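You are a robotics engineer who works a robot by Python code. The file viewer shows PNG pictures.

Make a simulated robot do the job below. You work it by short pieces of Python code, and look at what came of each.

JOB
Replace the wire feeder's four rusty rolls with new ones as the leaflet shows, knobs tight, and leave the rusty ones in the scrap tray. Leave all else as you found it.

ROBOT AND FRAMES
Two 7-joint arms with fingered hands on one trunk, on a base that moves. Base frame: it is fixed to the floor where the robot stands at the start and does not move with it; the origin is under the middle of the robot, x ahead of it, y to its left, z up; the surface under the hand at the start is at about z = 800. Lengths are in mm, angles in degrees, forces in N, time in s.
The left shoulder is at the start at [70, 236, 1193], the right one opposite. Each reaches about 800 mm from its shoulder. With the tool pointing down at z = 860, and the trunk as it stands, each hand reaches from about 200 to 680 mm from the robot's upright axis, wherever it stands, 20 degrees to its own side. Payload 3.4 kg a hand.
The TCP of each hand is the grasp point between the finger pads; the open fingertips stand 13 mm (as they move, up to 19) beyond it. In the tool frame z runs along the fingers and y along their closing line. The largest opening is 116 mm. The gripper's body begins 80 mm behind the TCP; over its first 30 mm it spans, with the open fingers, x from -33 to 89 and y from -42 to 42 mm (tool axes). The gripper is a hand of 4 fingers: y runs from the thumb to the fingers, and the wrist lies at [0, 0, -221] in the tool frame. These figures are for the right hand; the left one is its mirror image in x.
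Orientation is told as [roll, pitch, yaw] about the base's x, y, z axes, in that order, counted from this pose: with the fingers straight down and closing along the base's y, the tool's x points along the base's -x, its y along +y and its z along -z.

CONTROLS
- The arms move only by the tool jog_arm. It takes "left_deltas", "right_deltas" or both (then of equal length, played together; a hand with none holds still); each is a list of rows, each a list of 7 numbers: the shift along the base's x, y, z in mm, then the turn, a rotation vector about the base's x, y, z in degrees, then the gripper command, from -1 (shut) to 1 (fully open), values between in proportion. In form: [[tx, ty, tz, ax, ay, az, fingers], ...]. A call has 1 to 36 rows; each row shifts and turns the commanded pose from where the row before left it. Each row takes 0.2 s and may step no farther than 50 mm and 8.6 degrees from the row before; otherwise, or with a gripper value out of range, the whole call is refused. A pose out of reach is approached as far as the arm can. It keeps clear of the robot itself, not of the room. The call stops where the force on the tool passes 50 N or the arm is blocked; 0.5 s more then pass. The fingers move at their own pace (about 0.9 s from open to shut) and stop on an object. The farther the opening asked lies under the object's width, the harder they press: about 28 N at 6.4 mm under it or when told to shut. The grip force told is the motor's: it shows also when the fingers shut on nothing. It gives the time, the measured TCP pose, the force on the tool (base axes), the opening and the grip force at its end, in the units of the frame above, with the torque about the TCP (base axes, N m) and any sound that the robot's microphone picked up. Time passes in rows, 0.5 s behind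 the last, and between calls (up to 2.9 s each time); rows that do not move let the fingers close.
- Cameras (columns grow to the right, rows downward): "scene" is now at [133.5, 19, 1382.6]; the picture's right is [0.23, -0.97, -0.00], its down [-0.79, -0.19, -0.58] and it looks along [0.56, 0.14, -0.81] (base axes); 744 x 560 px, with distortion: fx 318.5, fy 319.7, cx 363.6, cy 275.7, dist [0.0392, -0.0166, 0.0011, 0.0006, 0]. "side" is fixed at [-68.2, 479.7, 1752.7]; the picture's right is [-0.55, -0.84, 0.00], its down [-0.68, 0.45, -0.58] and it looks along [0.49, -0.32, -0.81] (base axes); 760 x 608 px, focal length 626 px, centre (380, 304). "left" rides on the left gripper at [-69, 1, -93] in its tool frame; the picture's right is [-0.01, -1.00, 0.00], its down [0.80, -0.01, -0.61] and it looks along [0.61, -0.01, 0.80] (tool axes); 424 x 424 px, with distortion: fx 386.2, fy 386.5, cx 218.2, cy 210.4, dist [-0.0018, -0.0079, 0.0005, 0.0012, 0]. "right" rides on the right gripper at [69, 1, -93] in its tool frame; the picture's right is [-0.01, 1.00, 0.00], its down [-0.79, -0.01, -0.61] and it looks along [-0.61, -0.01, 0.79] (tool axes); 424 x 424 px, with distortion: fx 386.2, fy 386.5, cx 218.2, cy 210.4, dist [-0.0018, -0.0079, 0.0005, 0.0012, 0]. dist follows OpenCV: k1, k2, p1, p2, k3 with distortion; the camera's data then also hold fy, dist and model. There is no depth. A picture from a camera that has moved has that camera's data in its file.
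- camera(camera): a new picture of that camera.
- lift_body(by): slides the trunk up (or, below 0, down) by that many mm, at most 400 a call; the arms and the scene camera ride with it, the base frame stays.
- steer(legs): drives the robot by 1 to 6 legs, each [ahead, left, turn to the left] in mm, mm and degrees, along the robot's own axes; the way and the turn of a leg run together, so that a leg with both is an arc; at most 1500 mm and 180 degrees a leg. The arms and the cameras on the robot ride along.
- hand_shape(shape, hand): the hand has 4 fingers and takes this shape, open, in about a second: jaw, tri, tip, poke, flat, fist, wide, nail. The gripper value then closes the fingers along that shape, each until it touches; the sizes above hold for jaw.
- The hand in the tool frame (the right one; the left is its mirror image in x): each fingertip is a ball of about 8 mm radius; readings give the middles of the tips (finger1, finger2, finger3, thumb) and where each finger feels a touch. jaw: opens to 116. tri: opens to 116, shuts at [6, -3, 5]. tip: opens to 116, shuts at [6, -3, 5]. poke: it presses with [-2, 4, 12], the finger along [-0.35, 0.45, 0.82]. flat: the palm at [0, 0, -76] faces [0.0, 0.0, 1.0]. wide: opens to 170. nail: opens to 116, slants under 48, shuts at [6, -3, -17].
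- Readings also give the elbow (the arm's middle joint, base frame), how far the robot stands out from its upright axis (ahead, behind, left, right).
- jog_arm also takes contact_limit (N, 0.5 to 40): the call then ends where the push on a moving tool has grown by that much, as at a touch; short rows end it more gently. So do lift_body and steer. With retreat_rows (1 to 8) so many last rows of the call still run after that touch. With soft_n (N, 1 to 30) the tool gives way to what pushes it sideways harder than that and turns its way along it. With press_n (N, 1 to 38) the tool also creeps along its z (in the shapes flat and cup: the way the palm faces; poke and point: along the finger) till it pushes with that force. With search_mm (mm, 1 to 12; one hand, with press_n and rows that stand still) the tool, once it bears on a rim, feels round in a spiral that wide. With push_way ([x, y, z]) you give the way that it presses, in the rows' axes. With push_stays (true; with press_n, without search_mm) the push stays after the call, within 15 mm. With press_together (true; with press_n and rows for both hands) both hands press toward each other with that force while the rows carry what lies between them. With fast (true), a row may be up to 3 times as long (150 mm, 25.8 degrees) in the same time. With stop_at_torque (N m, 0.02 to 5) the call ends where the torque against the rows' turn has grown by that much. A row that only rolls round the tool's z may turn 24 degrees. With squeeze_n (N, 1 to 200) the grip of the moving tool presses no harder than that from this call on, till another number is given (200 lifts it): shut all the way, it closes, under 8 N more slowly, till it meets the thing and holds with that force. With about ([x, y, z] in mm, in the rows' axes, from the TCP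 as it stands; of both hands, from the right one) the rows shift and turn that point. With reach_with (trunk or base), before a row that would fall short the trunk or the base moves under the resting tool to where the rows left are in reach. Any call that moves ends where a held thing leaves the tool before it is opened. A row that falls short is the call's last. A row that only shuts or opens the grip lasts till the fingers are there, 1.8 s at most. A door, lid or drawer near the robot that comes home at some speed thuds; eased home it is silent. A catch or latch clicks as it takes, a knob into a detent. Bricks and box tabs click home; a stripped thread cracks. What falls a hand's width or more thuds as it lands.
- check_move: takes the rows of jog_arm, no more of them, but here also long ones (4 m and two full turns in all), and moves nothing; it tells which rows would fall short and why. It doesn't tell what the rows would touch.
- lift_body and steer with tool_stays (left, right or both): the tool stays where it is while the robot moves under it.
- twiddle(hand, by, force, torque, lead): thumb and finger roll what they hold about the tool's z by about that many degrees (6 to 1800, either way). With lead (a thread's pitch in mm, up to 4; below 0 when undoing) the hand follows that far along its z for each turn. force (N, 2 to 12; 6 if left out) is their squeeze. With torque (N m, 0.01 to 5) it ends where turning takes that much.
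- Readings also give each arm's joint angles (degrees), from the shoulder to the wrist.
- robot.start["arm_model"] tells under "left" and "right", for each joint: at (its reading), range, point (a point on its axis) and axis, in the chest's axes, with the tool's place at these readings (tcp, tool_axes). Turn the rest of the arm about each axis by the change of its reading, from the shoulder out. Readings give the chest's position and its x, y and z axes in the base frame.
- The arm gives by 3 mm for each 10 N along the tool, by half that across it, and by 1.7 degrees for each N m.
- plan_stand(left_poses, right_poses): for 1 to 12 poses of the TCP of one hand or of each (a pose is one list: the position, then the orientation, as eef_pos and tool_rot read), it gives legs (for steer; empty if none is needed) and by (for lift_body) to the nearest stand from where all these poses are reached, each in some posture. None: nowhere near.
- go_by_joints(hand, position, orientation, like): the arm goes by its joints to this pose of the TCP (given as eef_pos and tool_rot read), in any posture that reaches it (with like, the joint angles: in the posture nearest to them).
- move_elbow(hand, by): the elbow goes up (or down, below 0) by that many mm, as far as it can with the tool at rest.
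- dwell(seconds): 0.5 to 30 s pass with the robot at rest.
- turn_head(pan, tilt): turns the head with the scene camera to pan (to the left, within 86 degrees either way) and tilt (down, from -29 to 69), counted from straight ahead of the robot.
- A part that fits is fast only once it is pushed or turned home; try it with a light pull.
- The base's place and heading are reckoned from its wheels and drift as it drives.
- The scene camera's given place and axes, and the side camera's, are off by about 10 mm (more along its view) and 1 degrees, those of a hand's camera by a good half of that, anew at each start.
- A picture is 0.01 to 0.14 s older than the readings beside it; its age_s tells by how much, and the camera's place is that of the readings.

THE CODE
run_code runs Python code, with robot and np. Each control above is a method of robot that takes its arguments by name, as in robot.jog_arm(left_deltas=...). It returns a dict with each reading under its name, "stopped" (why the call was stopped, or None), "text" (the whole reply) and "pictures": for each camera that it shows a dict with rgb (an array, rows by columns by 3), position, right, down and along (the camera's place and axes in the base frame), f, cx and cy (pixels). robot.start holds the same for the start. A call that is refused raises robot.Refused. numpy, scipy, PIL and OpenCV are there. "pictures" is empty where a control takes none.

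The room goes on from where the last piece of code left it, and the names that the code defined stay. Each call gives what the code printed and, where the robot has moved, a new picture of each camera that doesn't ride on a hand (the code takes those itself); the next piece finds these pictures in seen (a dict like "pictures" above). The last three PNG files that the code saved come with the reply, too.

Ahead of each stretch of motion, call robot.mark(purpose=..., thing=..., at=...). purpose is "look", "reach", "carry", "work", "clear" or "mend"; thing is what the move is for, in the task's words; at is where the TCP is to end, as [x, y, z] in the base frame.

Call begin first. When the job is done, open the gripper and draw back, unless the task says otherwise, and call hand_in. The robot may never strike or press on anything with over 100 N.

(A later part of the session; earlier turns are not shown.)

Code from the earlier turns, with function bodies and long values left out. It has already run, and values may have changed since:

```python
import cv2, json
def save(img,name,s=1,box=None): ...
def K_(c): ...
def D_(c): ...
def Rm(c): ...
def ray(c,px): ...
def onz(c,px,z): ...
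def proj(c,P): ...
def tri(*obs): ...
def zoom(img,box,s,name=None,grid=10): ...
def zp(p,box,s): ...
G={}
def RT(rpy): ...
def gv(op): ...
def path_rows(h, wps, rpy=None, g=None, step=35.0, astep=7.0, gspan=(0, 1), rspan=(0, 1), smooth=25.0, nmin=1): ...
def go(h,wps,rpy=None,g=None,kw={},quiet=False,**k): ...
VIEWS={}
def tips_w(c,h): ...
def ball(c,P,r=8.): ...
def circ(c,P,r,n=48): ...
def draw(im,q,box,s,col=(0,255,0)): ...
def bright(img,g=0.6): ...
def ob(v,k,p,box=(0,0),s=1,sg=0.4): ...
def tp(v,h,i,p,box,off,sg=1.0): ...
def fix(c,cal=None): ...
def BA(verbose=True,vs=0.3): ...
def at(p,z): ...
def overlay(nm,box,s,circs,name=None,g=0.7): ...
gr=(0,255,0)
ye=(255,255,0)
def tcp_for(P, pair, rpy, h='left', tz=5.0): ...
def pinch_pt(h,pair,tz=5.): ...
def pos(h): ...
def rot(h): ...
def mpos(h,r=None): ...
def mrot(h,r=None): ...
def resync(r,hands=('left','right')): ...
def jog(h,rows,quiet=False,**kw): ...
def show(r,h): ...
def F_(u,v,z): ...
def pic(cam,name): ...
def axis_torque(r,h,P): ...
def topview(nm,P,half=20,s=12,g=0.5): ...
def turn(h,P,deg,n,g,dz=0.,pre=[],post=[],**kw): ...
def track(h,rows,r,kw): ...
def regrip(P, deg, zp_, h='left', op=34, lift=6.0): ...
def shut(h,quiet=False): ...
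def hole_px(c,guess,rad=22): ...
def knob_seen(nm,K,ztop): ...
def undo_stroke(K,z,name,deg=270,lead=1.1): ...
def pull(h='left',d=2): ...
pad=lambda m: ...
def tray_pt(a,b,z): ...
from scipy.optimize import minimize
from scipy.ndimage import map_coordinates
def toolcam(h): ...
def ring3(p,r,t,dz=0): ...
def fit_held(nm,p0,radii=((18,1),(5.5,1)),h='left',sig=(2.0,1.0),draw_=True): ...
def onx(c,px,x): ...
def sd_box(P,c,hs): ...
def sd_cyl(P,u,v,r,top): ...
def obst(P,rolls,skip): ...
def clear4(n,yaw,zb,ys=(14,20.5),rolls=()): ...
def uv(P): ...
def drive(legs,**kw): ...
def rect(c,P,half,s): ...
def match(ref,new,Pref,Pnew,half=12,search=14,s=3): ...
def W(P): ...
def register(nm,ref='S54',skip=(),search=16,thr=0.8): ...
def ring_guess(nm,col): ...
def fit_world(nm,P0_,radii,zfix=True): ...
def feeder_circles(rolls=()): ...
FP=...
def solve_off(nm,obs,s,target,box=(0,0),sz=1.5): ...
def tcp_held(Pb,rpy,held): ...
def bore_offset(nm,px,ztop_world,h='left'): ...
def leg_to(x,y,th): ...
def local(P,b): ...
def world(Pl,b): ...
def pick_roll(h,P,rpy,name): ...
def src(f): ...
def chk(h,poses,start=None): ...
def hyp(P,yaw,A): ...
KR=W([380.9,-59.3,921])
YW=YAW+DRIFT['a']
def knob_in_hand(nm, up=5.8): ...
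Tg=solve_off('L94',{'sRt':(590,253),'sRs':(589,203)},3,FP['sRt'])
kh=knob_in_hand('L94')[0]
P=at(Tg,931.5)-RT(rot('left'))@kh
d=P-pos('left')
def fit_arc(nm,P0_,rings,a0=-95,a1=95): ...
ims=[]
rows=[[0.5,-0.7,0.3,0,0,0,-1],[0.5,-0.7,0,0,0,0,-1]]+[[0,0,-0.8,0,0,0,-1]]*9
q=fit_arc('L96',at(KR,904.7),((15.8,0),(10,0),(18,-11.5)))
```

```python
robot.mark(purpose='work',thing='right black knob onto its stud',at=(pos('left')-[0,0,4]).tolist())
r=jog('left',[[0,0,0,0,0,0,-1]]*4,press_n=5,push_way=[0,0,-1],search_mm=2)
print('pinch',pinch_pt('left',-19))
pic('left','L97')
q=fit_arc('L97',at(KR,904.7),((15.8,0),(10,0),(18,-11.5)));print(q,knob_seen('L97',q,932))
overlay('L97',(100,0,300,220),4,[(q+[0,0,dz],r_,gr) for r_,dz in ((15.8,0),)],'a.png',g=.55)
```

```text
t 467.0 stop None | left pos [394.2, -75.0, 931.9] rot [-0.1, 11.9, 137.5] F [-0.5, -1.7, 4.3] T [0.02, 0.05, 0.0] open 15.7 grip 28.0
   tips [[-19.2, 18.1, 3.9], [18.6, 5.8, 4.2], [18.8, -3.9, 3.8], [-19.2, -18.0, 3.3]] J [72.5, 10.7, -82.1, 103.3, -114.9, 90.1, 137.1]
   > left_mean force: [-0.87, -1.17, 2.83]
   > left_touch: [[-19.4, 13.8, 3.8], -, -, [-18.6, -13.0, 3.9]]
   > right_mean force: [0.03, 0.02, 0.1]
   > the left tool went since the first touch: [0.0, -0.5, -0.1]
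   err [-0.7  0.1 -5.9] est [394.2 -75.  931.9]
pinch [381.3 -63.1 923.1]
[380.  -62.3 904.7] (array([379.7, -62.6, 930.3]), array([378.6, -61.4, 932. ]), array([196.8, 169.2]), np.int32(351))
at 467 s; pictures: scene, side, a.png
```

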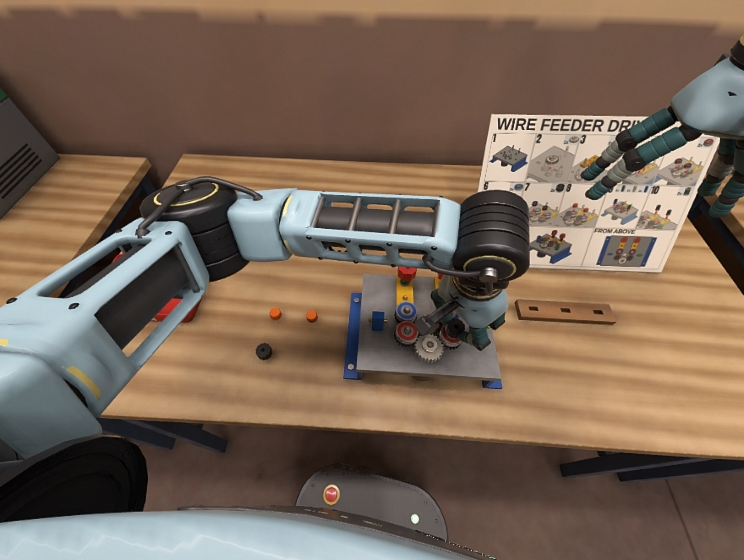

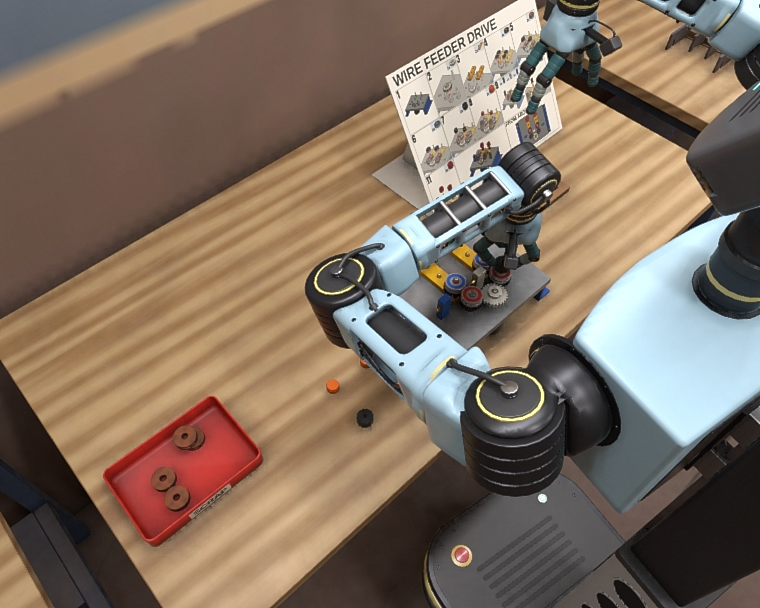

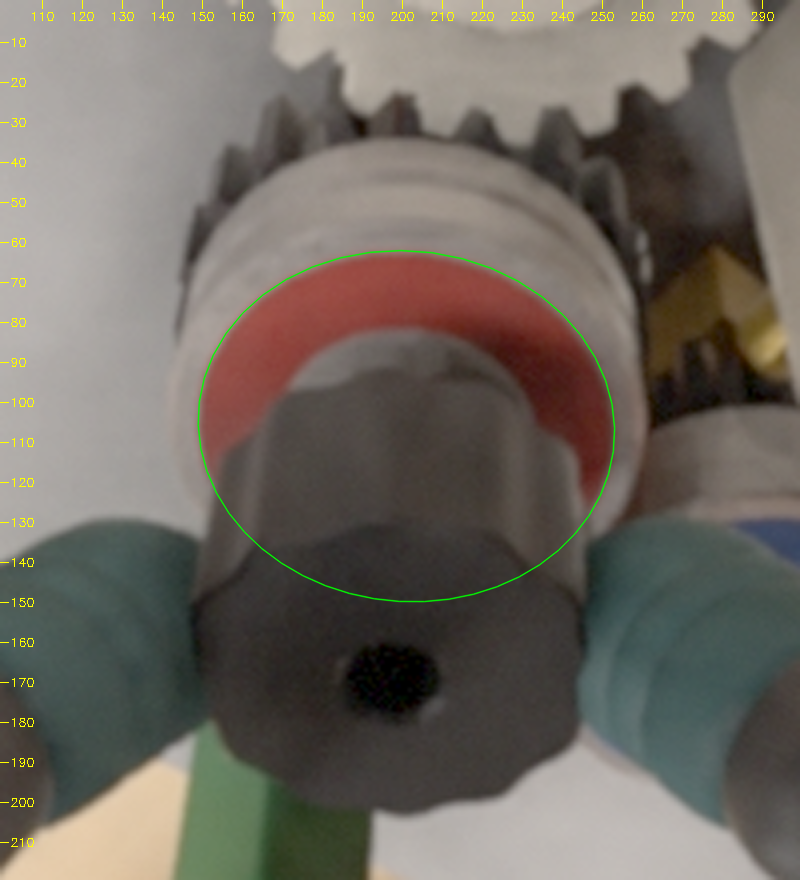

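```python
KRs=np.array([379.8,-62.6,921.])
robot.mark(purpose='work',thing='screw the right black knob tight',at=(pos('left')-[0,0,3]).tolist())
r=turn('left',KRs,-297,36,-1,dz=-0.9,stop_at_torque=0.4)
pic('left','L98')
RR=((15.8,0),(10,0),(18,-11.5))
q=fit_arc('L98',at(KRs,904.7),((15.8,0),(18,-11.5)));print(q,knob_seen('L98',q,930))
overlay('L98',(100,0,300,220),4,[(q+[0,0,dz],r_,gr) for r_,dz in ((15.8,0),)],'a.png',g=.55)
```

```text
t 475.1 stop None | left pos [396.8, -56.6, 932.6] rot [0.0, 12.0, -159.5] F [-1.4, -3.5, 1.5] T [-0.05, 0.04, 0.09] open 15.7 grip 28.5
   tips [[-19.2, 18.1, 3.9], [18.6, 5.8, 4.2], [18.8, -3.9, 3.8], [-18.7, -18.0, 2.5]] J [88.5, 5.3, -96.5, 99.1, -103.7, 88.6, -154.9]
   > left_touch: [[-18.5, 13.5, 4.2], -, -, [-17.8, -12.6, 4.2]]
   axis torque 0.04 yaw rel -168.8 pinch [380.9 -61.5 922.2]
[379.6 -62.7 904.7] (array([379.7, -63.1, 929.7]), array([379.4, -63.1, 930. ]), array([195.6, 169.2]), np.int32(340))
at 475 s; pictures: scene, side, a.png
```

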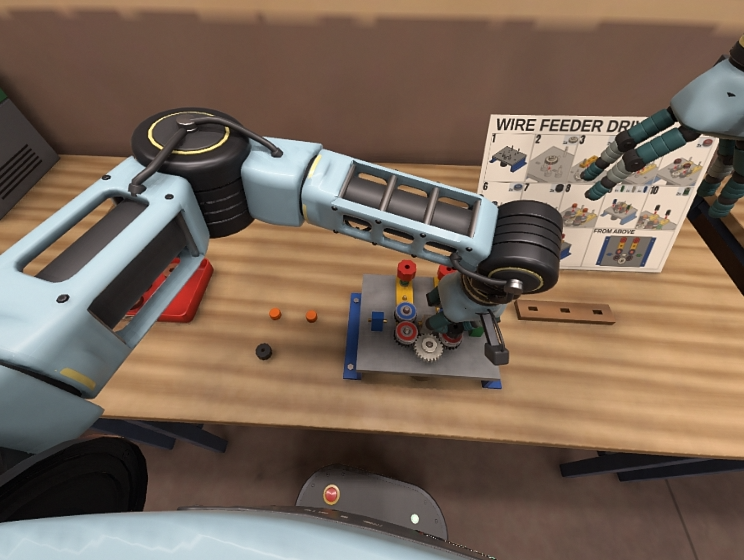

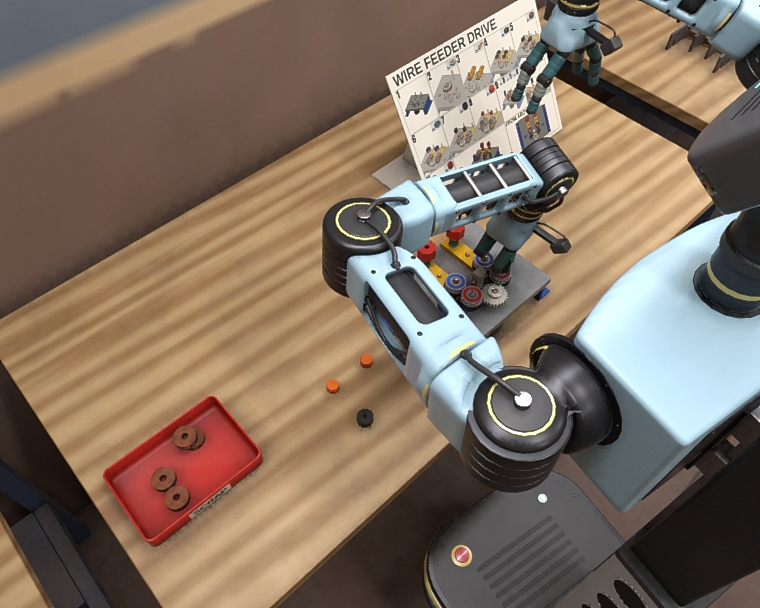

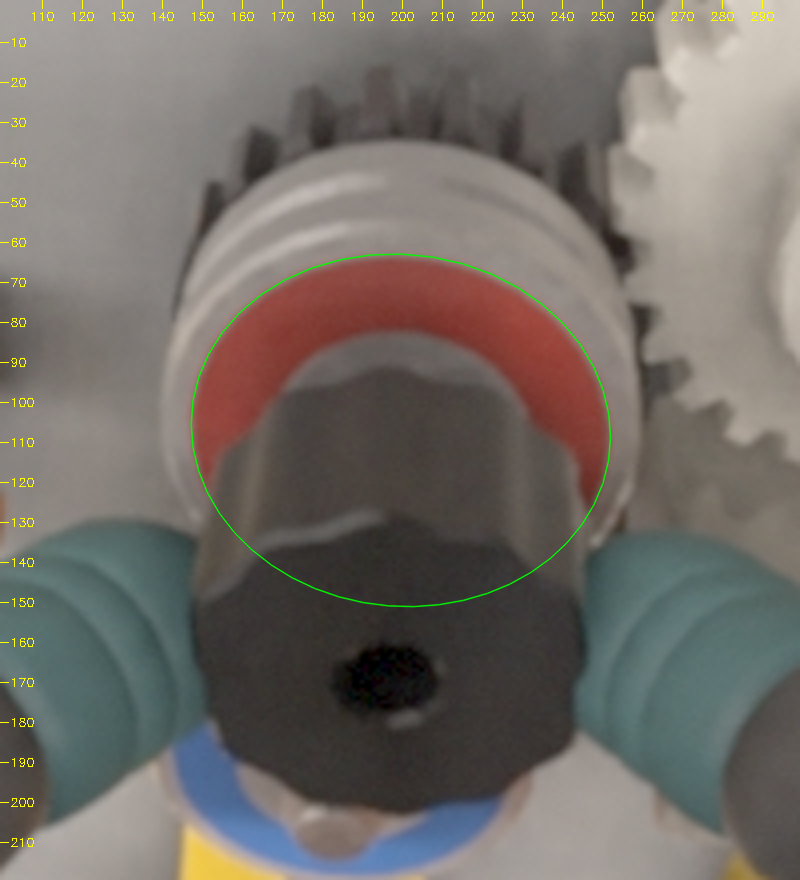

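```python
def top_of(nm,K):
    q=fit_arc(nm,at(K,904.7),((15.8,0),(18,-11.5)));s_=knob_seen(nm,q,929)
    print(nm,'roll',q,'knob',s_[0],'px',s_[2],'pinch',pinch_pt('left',-19));return s_[0]
def do_stroke(K,z,name,y0,y1,lim=0.3):
    cur=rot('left')[2]-YW;cur=(cur+180)%360-180
    if cur>y0+10: cur-=360
    regrip(K,y0-cur,z)
    pic('left',name+'a');top_of(name+'a',K)
    shut('left',True)
    deg=y1-y0;n=int(np.ceil(abs(deg)/8.4))
    r=turn('left',K,deg,n,-1,dz=deg/360,stop_at_torque=lim)
    pic('left',name+'b');top_of(name+'b',K)
    return r
r=do_stroke(KRs,922.7,'RT2',128,-169)
save(np.hstack([bright(VIEWS[n]['rgb'],.6)[0:230,100:300] for n in ('RT2a','RT2b')]),'a.png',3)
```

```text
RT2a roll [380.  -63.2 904.7] knob [379.6 -63.5 930.2] px [196.8 175.6] pinch [379.6 -62.6 922.7]
t 490.7 stop None | left pos [397.2, -57.1, 930.0] rot [-0.2, 12.2, -159.5] F [-1.5, 1.9, -0.5] T [0.03, -0.07, -0.01] open 15.1 grip 28.2
   tips [[-18.4, 19.1, 4.1], [18.7, 3.5, 3.6], [18.9, -6.0, 3.8], [-18.8, -16.9, 3.5]] J [88.6, 4.9, -97.2, 99.0, -103.8, 88.2, -154.5]
   > left_touch: [[-19.3, 14.9, 3.2], -, -, [-17.8, -13.1, 4.0]]
   axis torque 0.03 yaw rel -168.7 pinch [380.  -62.7 921.4]
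RT2b roll [380.1 -63.9 904.7] knob [380.2 -64.1 929.3] px [194.2 174.1] pinch [380.  -62.7 921.4]
at 491 s; pictures: scene, side, a.png
```

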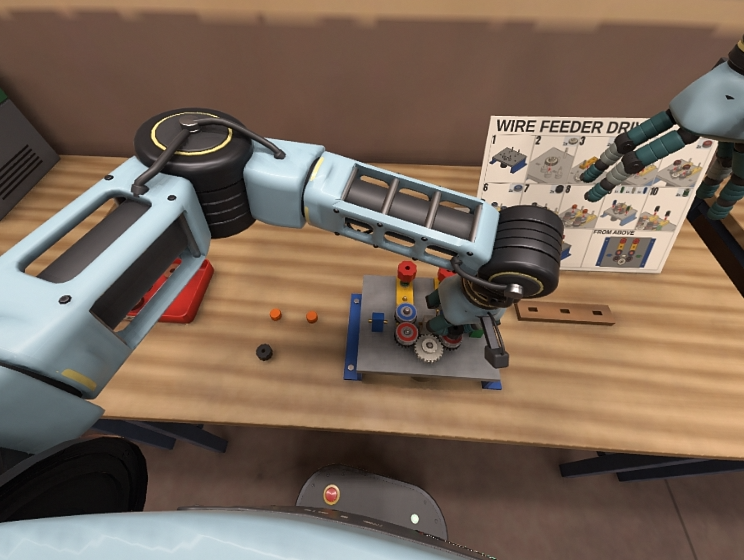

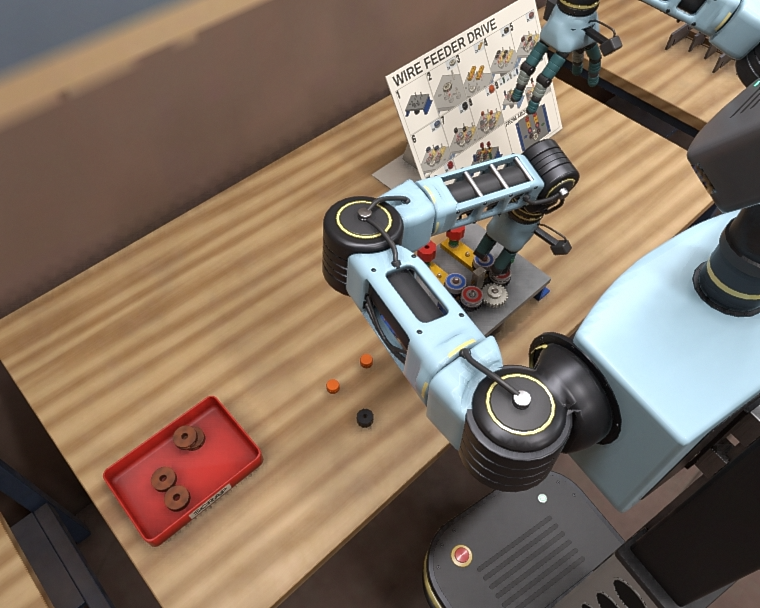

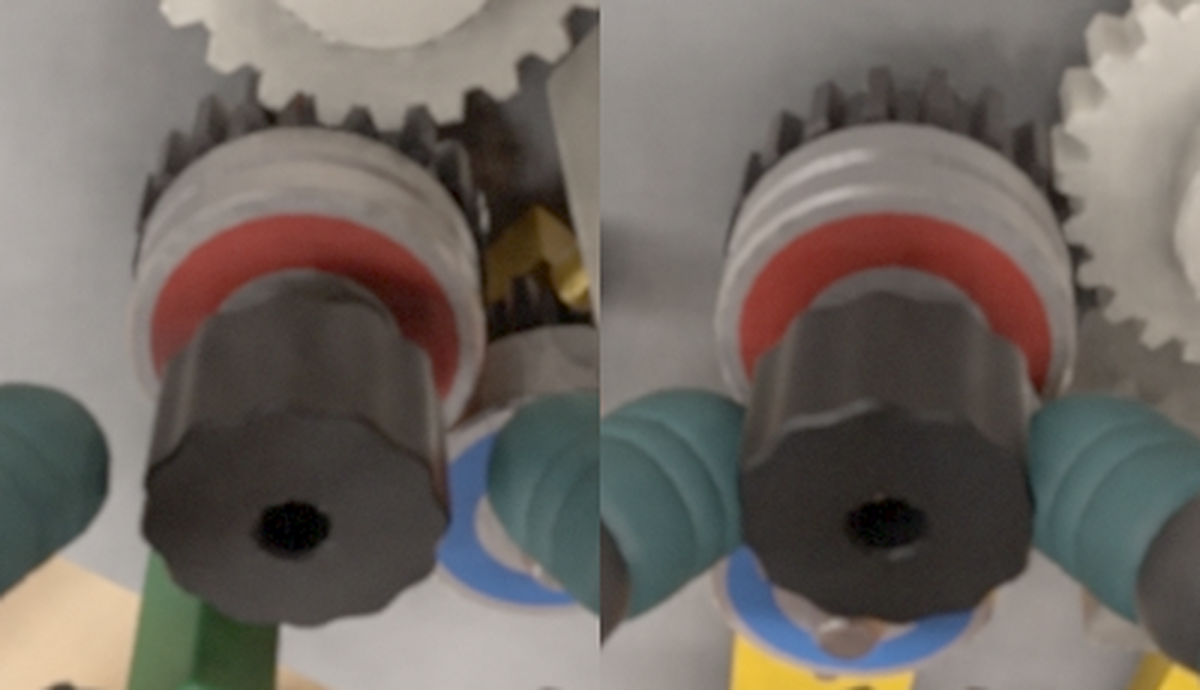

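```python
KRs=np.array([379.8,-62.8,921.])
r=do_stroke(KRs,922.6,'RT3',128,-169)
save(np.hstack([bright(VIEWS[n]['rgb'],.6)[0:230,100:300] for n in ('RT3a','RT3b')]),'a.png',3)
```

```text
RT3a roll [379.6 -62.9 904.7] knob [379.3 -63.2 928.8] px [197.5 170. ] pinch [379.6 -62.7 923. ]
t 505.8 stop None | left pos [395.5, -57.0, 931.2] rot [0.1, 12.1, -159.1] F [-0.9, 2.2, -0.5] T [0.02, 0.01, -0.03] open 16.4 grip 28.0
   tips [[-18.4, 19.9, 4.2], [18.8, 3.1, 2.8], [19.3, -5.9, 4.0], [-19.4, -17.3, 2.7]] J [90.4, 4.9, -97.2, 99.4, -102.0, 88.1, -153.9]
   > left_touch: [[-18.9, 13.7, 4.0], -, -, [-17.3, -12.8, 3.4]]
   axis torque 0.01 yaw rel -168.6 pinch [379.4 -62.8 922.3]
RT3b roll [379.5 -63.9 904.7] knob [379.6 -64.3 928.2] px [194.2 168.9] pinch [379.4 -62.8 922.3]
at 506 s; pictures: scene, side, a.png
```

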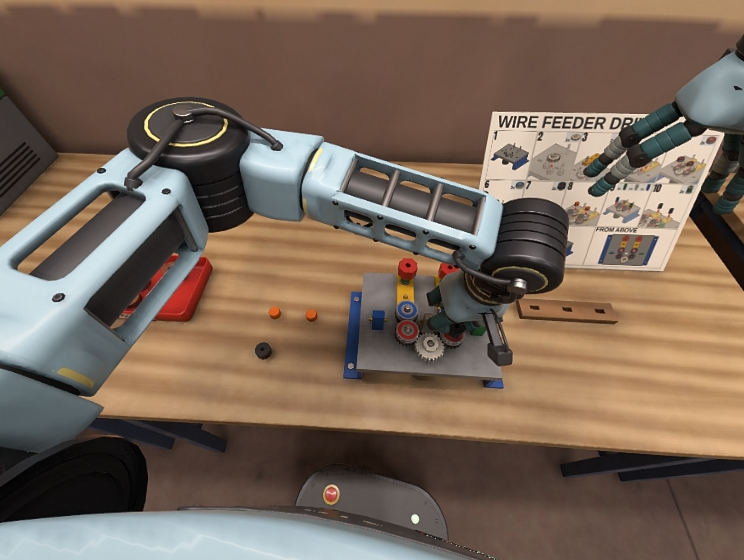

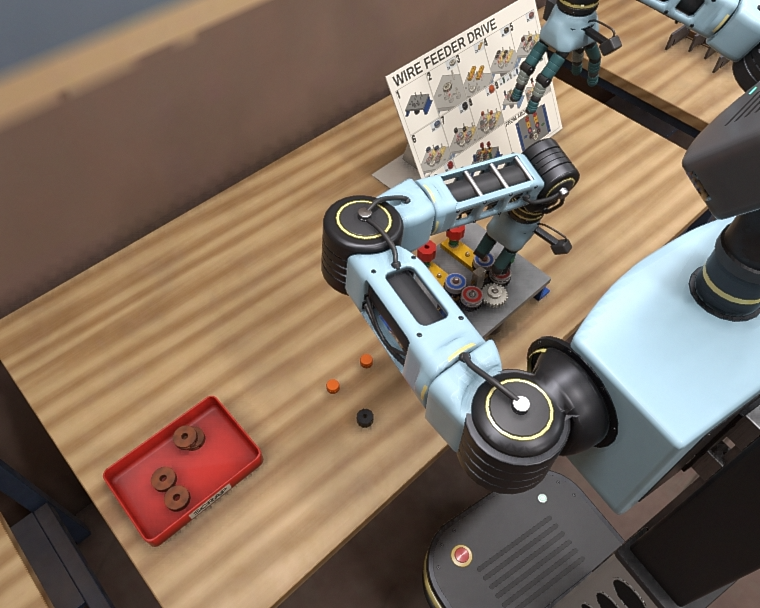

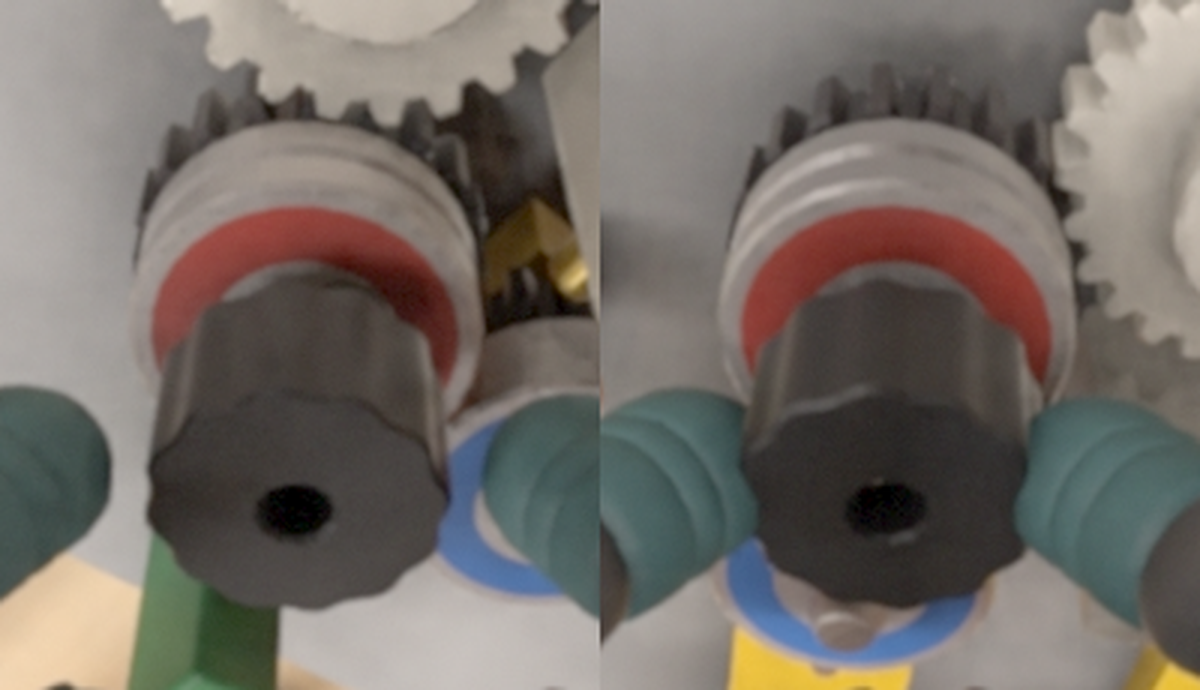

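```python
r=do_stroke(KRs,921.9,'RT4',128,-169,lim=0.22)
save(np.hstack([bright(VIEWS[n]['rgb'],.6)[0:230,100:300] for n in ('RT4a','RT4b')]),'a.png',3)
```

```text
RT4a roll [379.8 -62.3 904.7] knob [379.4 -62.7 927.5] px [199.5 167.5] pinch [379.6 -62.8 922.3]
t 521.4 stop None | left pos [396.1, -57.8, 930.8] rot [0.0, 12.2, -159.6] F [1.3, 0.4, 0.3] T [0.0, -0.06, 0.02] open 14.8 grip 27.5
   tips [[-18.7, 17.7, 4.1], [18.3, 4.0, 4.3], [19.9, -5.3, 3.6], [-18.3, -19.1, 4.4]] J [91.1, 4.7, -98.0, 99.3, -101.6, 87.1, -154.1]
   > left_touch: [[-18.9, 13.2, 3.5], -, -, [-19.8, -13.7, 4.0]]
   axis torque 0.02 yaw rel -168.7 pinch [379.5 -63.3 922. ]
RT4b roll [379.2 -63.3 904.7] knob [379.2 -63.5 927. ] px [199.2 166.5] pinch [379.5 -63.3 922. ]
at 521 s; pictures: scene, side, a.png
```

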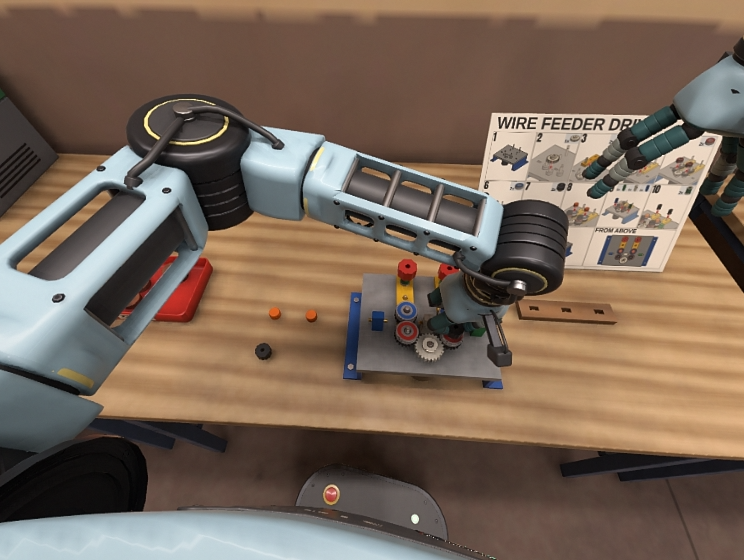

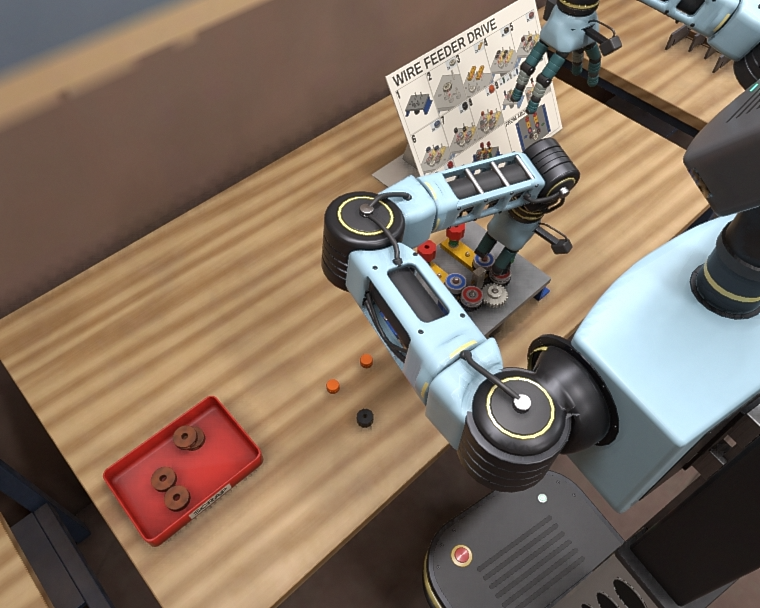

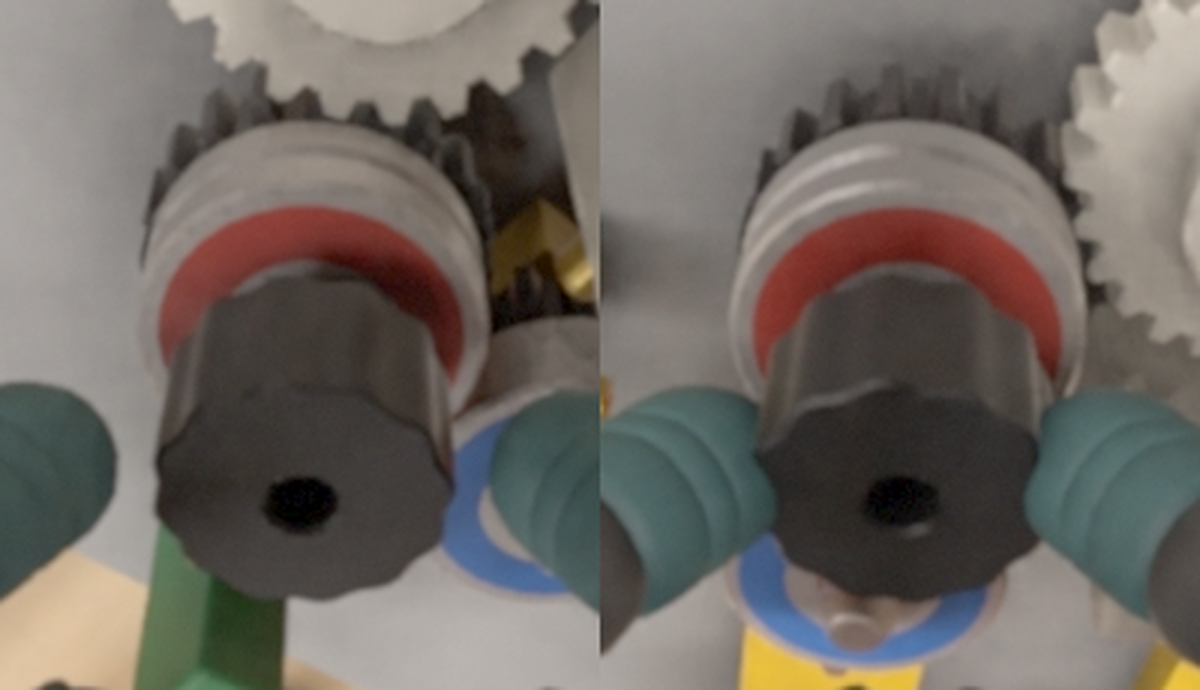

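```python
KRs=np.array([379.6,-62.8,921.])
r=do_stroke(KRs,921.4,'RT5',128,-169,lim=0.2)
save(np.hstack([bright(VIEWS[n]['rgb'],.6)[0:230,100:300] for n in ('RT5a','RT5b')]),'a.png',3)
```

```text
RT5a roll [380.2 -62.2 904.7] knob [379.8 -62.6 927. ] px [201.2 168.3] pinch [379.5 -62.9 921.7]
t 535.4 stop stopped in row 30 (left hand): the torque grew by the amount asked; the commanded pose is now the measured one | left pos [383.8, -45.4, 930.7] rot [-0.2, 12.3, -101.5] F [2.7, -0.9, 0.4] T [0.04, -0.04, 0.09] open 17.2 grip 27.5
   tips [[-18.5, 17.9, 3.3], [18.9, 4.7, 3.8], [19.5, -5.3, 3.1], [-19.0, -18.5, 3.3]] J [88.5, 1.0, -95.4, 90.7, -94.1, 96.4, -101.7]
   > left_touch: [[-18.3, 13.6, 4.4], -, -, [-18.7, -14.2, 3.3]]
   > stopped in row 30 (left hand): the torque grew by the amount asked; the commanded pose is now the measured one
   axis torque 0.04 yaw rel -110.8 pinch [380.1 -62.7 921.8]
RT5b roll [379.6 -63.4 904.7] knob [379.6 -63.4 926.5] px [201.2 164.8] pinch [380.1 -62.7 921.8]
at 535 s; pictures: scene, side, a.png
```

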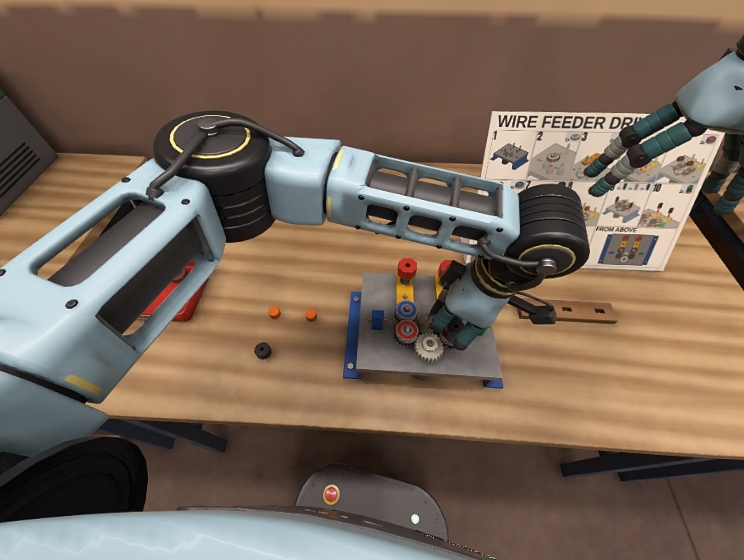

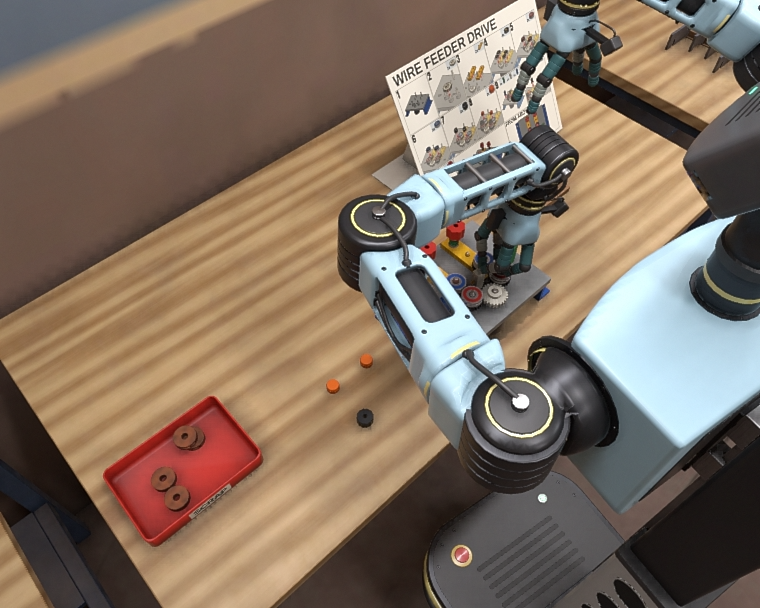

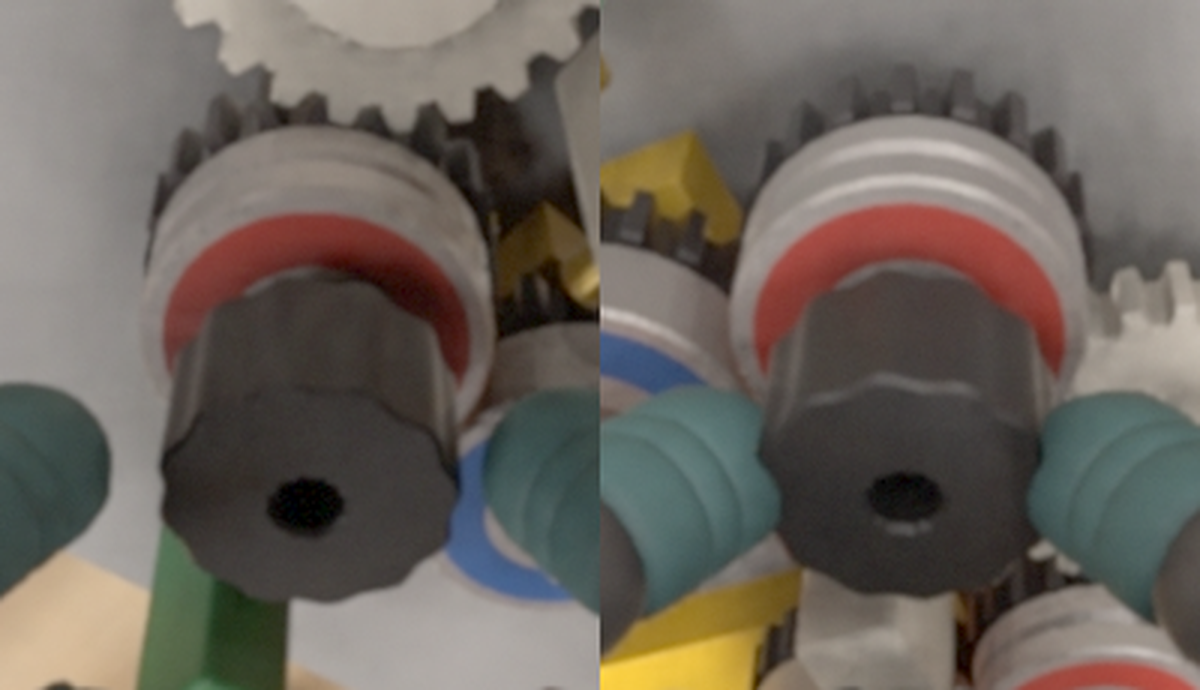

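```python
def snug(K,deg,name,lim=0.5):
    r=turn('left',K,-deg,int(np.ceil(deg/3)),-1,dz=0,post=[[0,0,0,0,0,0,-1]]*2,stop_at_torque=lim)
    pic('left',name);return r
r=snug(KRs,15,'RT6')
save(np.hstack([bright(VIEWS[n]['rgb'],.5)[0:230,100:300] for n in ('RT5b','RT6')]),'a.png',3)
```

```text
t 537.8 stop None | left pos [389.7, -48.9, 931.0] rot [0.0, 12.1, -116.4] F [-0.4, -4.6, 0.2] T [-0.03, -0.05, 0.22] open 17.1 grip 28.5
   tips [[-18.5, 17.9, 3.3], [18.9, 4.7, 3.8], [19.5, -5.3, 3.1], [-19.0, -18.5, 3.3]] J [89.5, 1.5, -96.3, 92.8, -96.2, 94.6, -115.0]
   > left_mean force: [0.18, -4.1, 0.07]
   > left_touch: [[-16.8, 13.0, 4.3], -, -, [-16.2, -15.2, 2.4]]
   > right_mean force: [0.13, -0.21, -0.36]
   axis torque 0.18 yaw rel -125.8 pinch [380.1 -62.8 921.8]
at 538 s; pictures: scene, side, a.png
```

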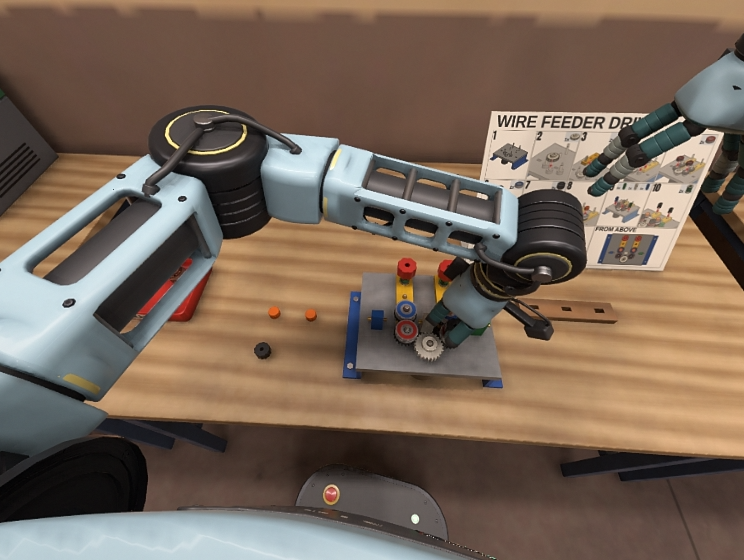

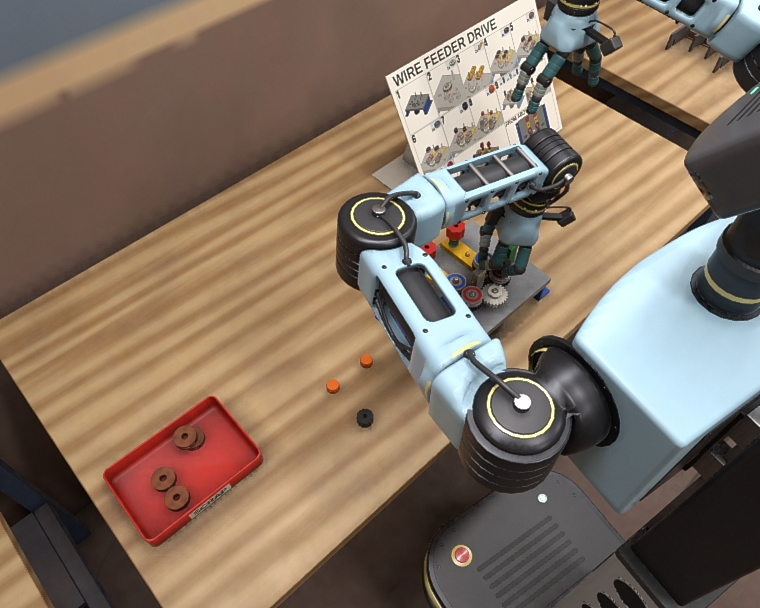

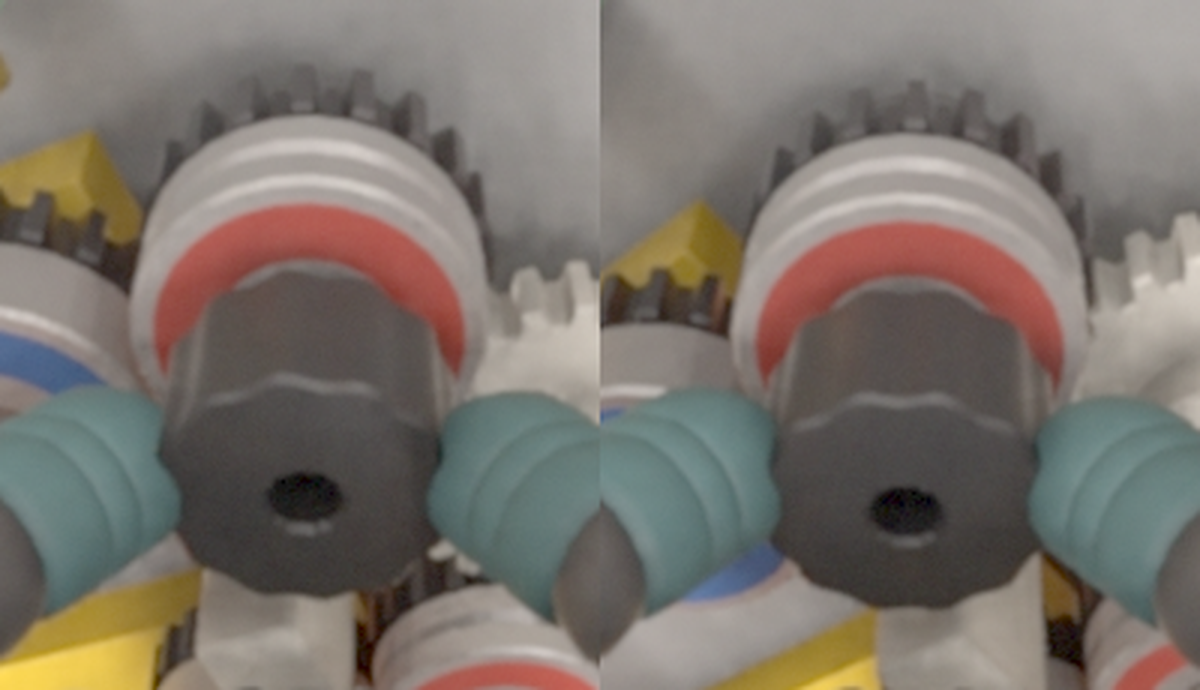

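```python
def lobes(nm,K,ztop=926.6,show_=None):
    c=fix(VIEWS[nm]);px,a=hole_px(c,proj(c,at(K,ztop))[0]);Cn=onz(c,px,ztop)
    th=np.radians(np.arange(0,360,1.));rr=np.arange(9,17,.05)
    X=Cn+np.stack([rr[:,None]*np.cos(th),rr[:,None]*np.sin(th),0*rr[:,None]*th],-1)
    q=proj(c,X.reshape(-1,3)).reshape(len(rr),len(th),2).astype(np.float32)
    im=cv2.remap(bright(c['rgb'],.5),q[...,0],q[...,1],cv2.INTER_CUBIC)
    im=cv2.resize(im,None,fx=4,fy=1,interpolation=cv2.INTER_CUBIC)
    for a in range(0,360,30): cv2.putText(im,str(a),(a*4,12),0,.4,(255,255,0),1);cv2.line(im,(a*4,14),(a*4,24),(255,255,0),1)
    cv2.putText(im,nm,(3,150),0,.5,(0,255,0),1)
    return im
r=snug(KRs,14,'RT7')
save(np.vstack([lobes('L25',G['bkR']),lobes('L26',G['bkR']),lobes('L27',G['bkR']),lobes('RT5b',KRs),lobes('RT6',KRs),lobes('RT7',KRs)]),'b.png')
save(np.hstack([bright(VIEWS[n]['rgb'],.5)[0:230,100:300] for n in ('RT6','RT7')]),'a.png',3)
```

```text
t 539.9 stop None | left pos [392.4, -49.7, 932.1] rot [-0.1, 12.1, -130.0] F [0.3, -0.8, 0.3] T [-0.02, -0.03, 0.3] open 17.1 grip 27.3
   tips [[-19.4, 16.5, 3.7], [18.9, 4.7, 3.8], [19.5, -5.3, 3.1], [-19.0, -18.5, 3.3]] J [90.2, 2.2, -97.0, 94.6, -97.8, 92.6, -127.4]
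   > left_mean force: [-0.28, -1.26, -0.14]
   > left_touch: [[-18.5, 13.2, 3.7], -, -, [-18.6, -14.3, 2.5]]
   > right_mean force: [0.22, -0.34, 0.03]
   axis torque 0.29 yaw rel -139.7 pinch [380.4 -63.  922.1]
at 540 s; pictures: scene, side, b.png, a.png
```

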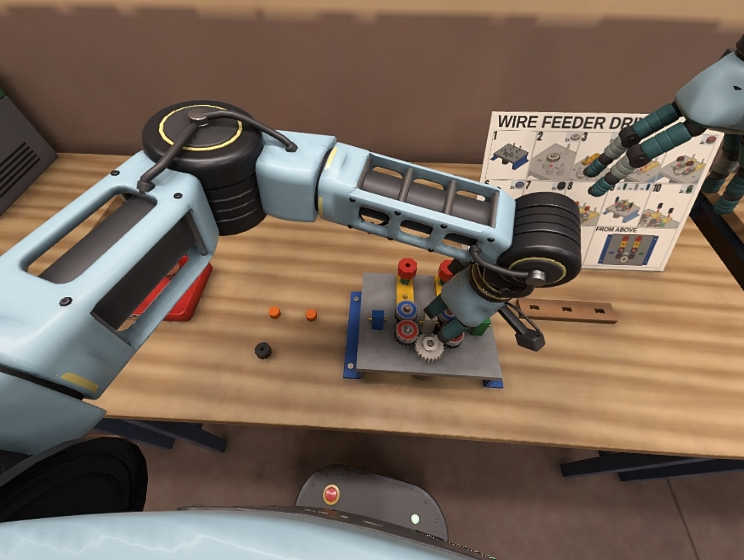

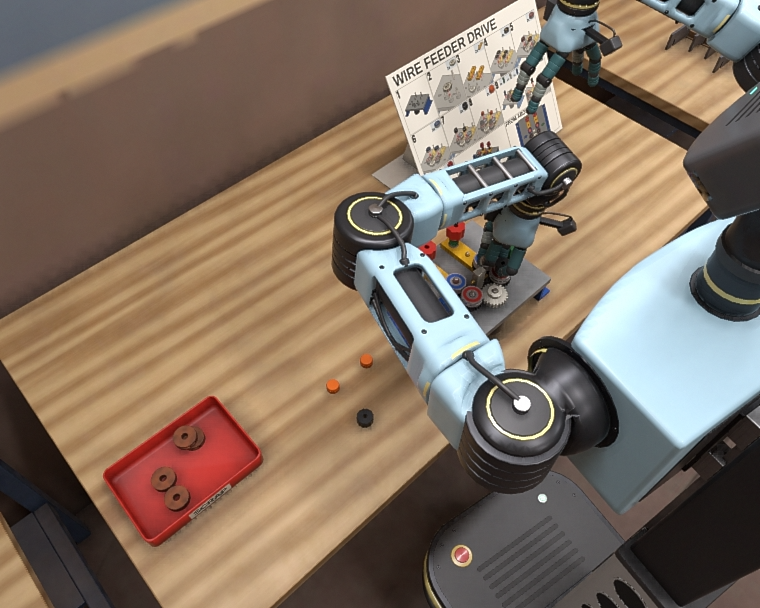

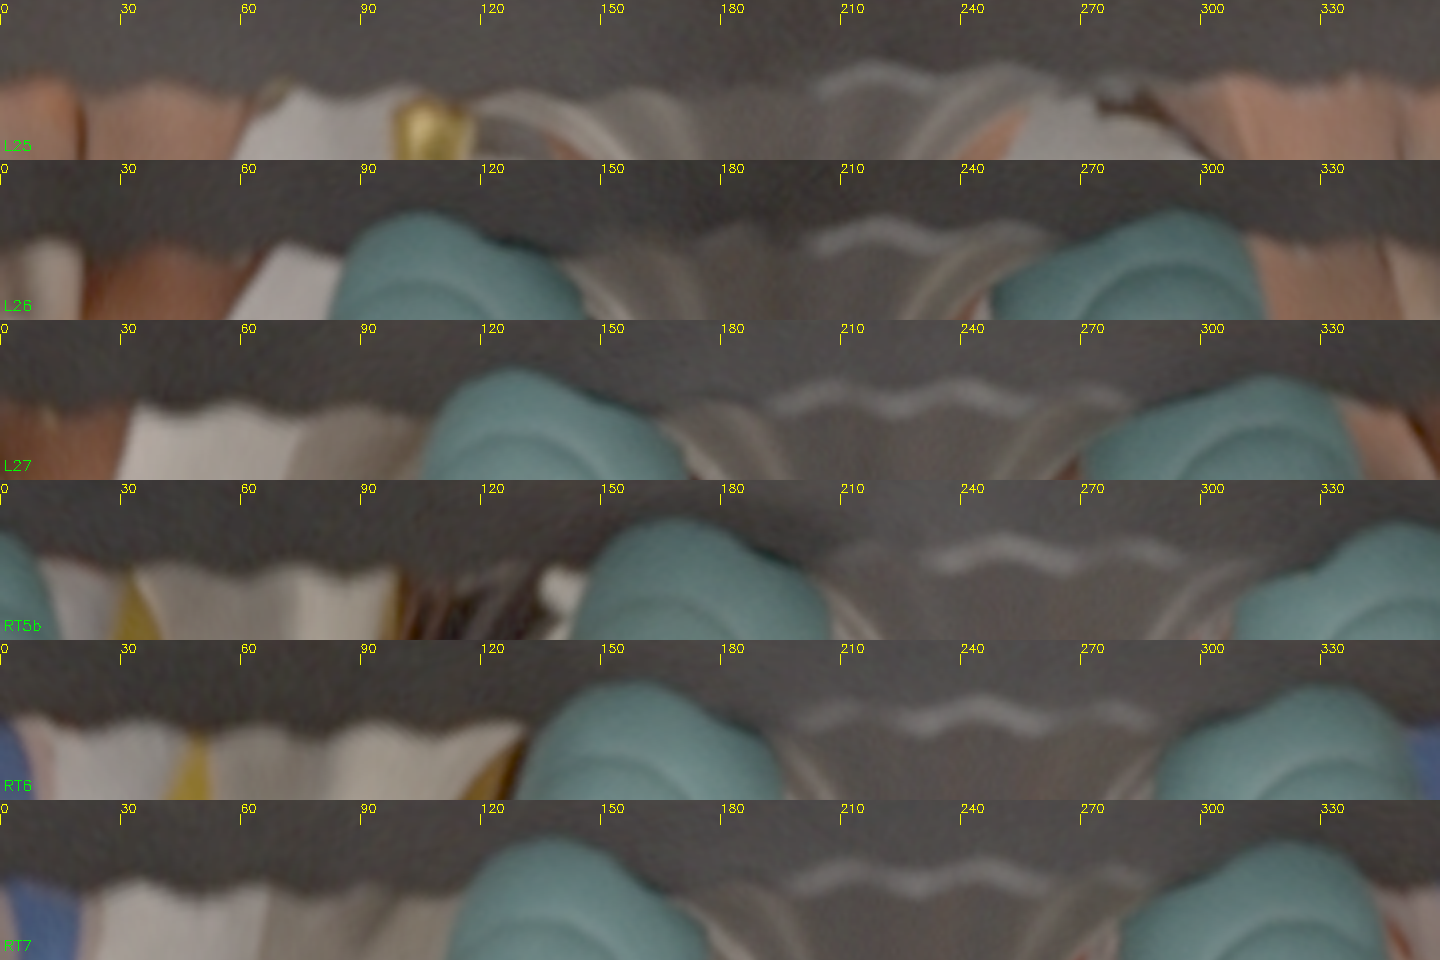

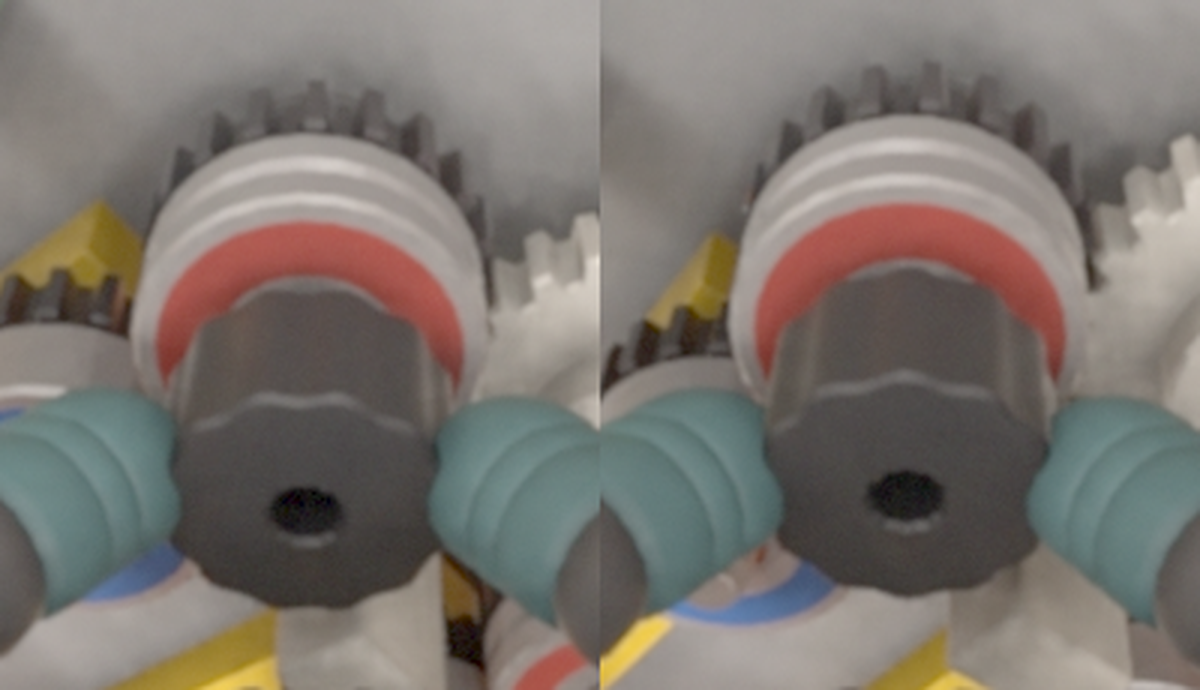

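```python
r=snug(KRs,9,'RT8')
save(np.vstack([lobes('RT6',KRs),lobes('RT7',KRs),lobes('RT8',KRs)]),'b.png')
```

```text
t 541.5 stop None | left pos [394.2, -51.5, 931.2] rot [-0.2, 12.3, -138.8] F [1.7, -0.7, 0.1] T [0.0, -0.01, 0.48] open 17.2 grip 27.9
   tips [[-19.4, 16.5, 3.7], [18.9, 4.7, 3.8], [19.5, -5.3, 3.1], [-19.0, -18.5, 3.3]] J [90.8, 2.8, -97.5, 95.9, -98.8, 91.2, -135.5]
   > left_mean force: [1.31, -0.59, 0.01]
   > left_touch: [[-19.1, 13.0, 4.1], -, -, [-17.4, -14.9, 3.4]]
   > right_mean force: [-0.17, -0.03, 0.09]
   axis torque 0.45 yaw rel -148.5 pinch [380.5 -63.1 922.2]
at 542 s; pictures: scene, side, b.png
```

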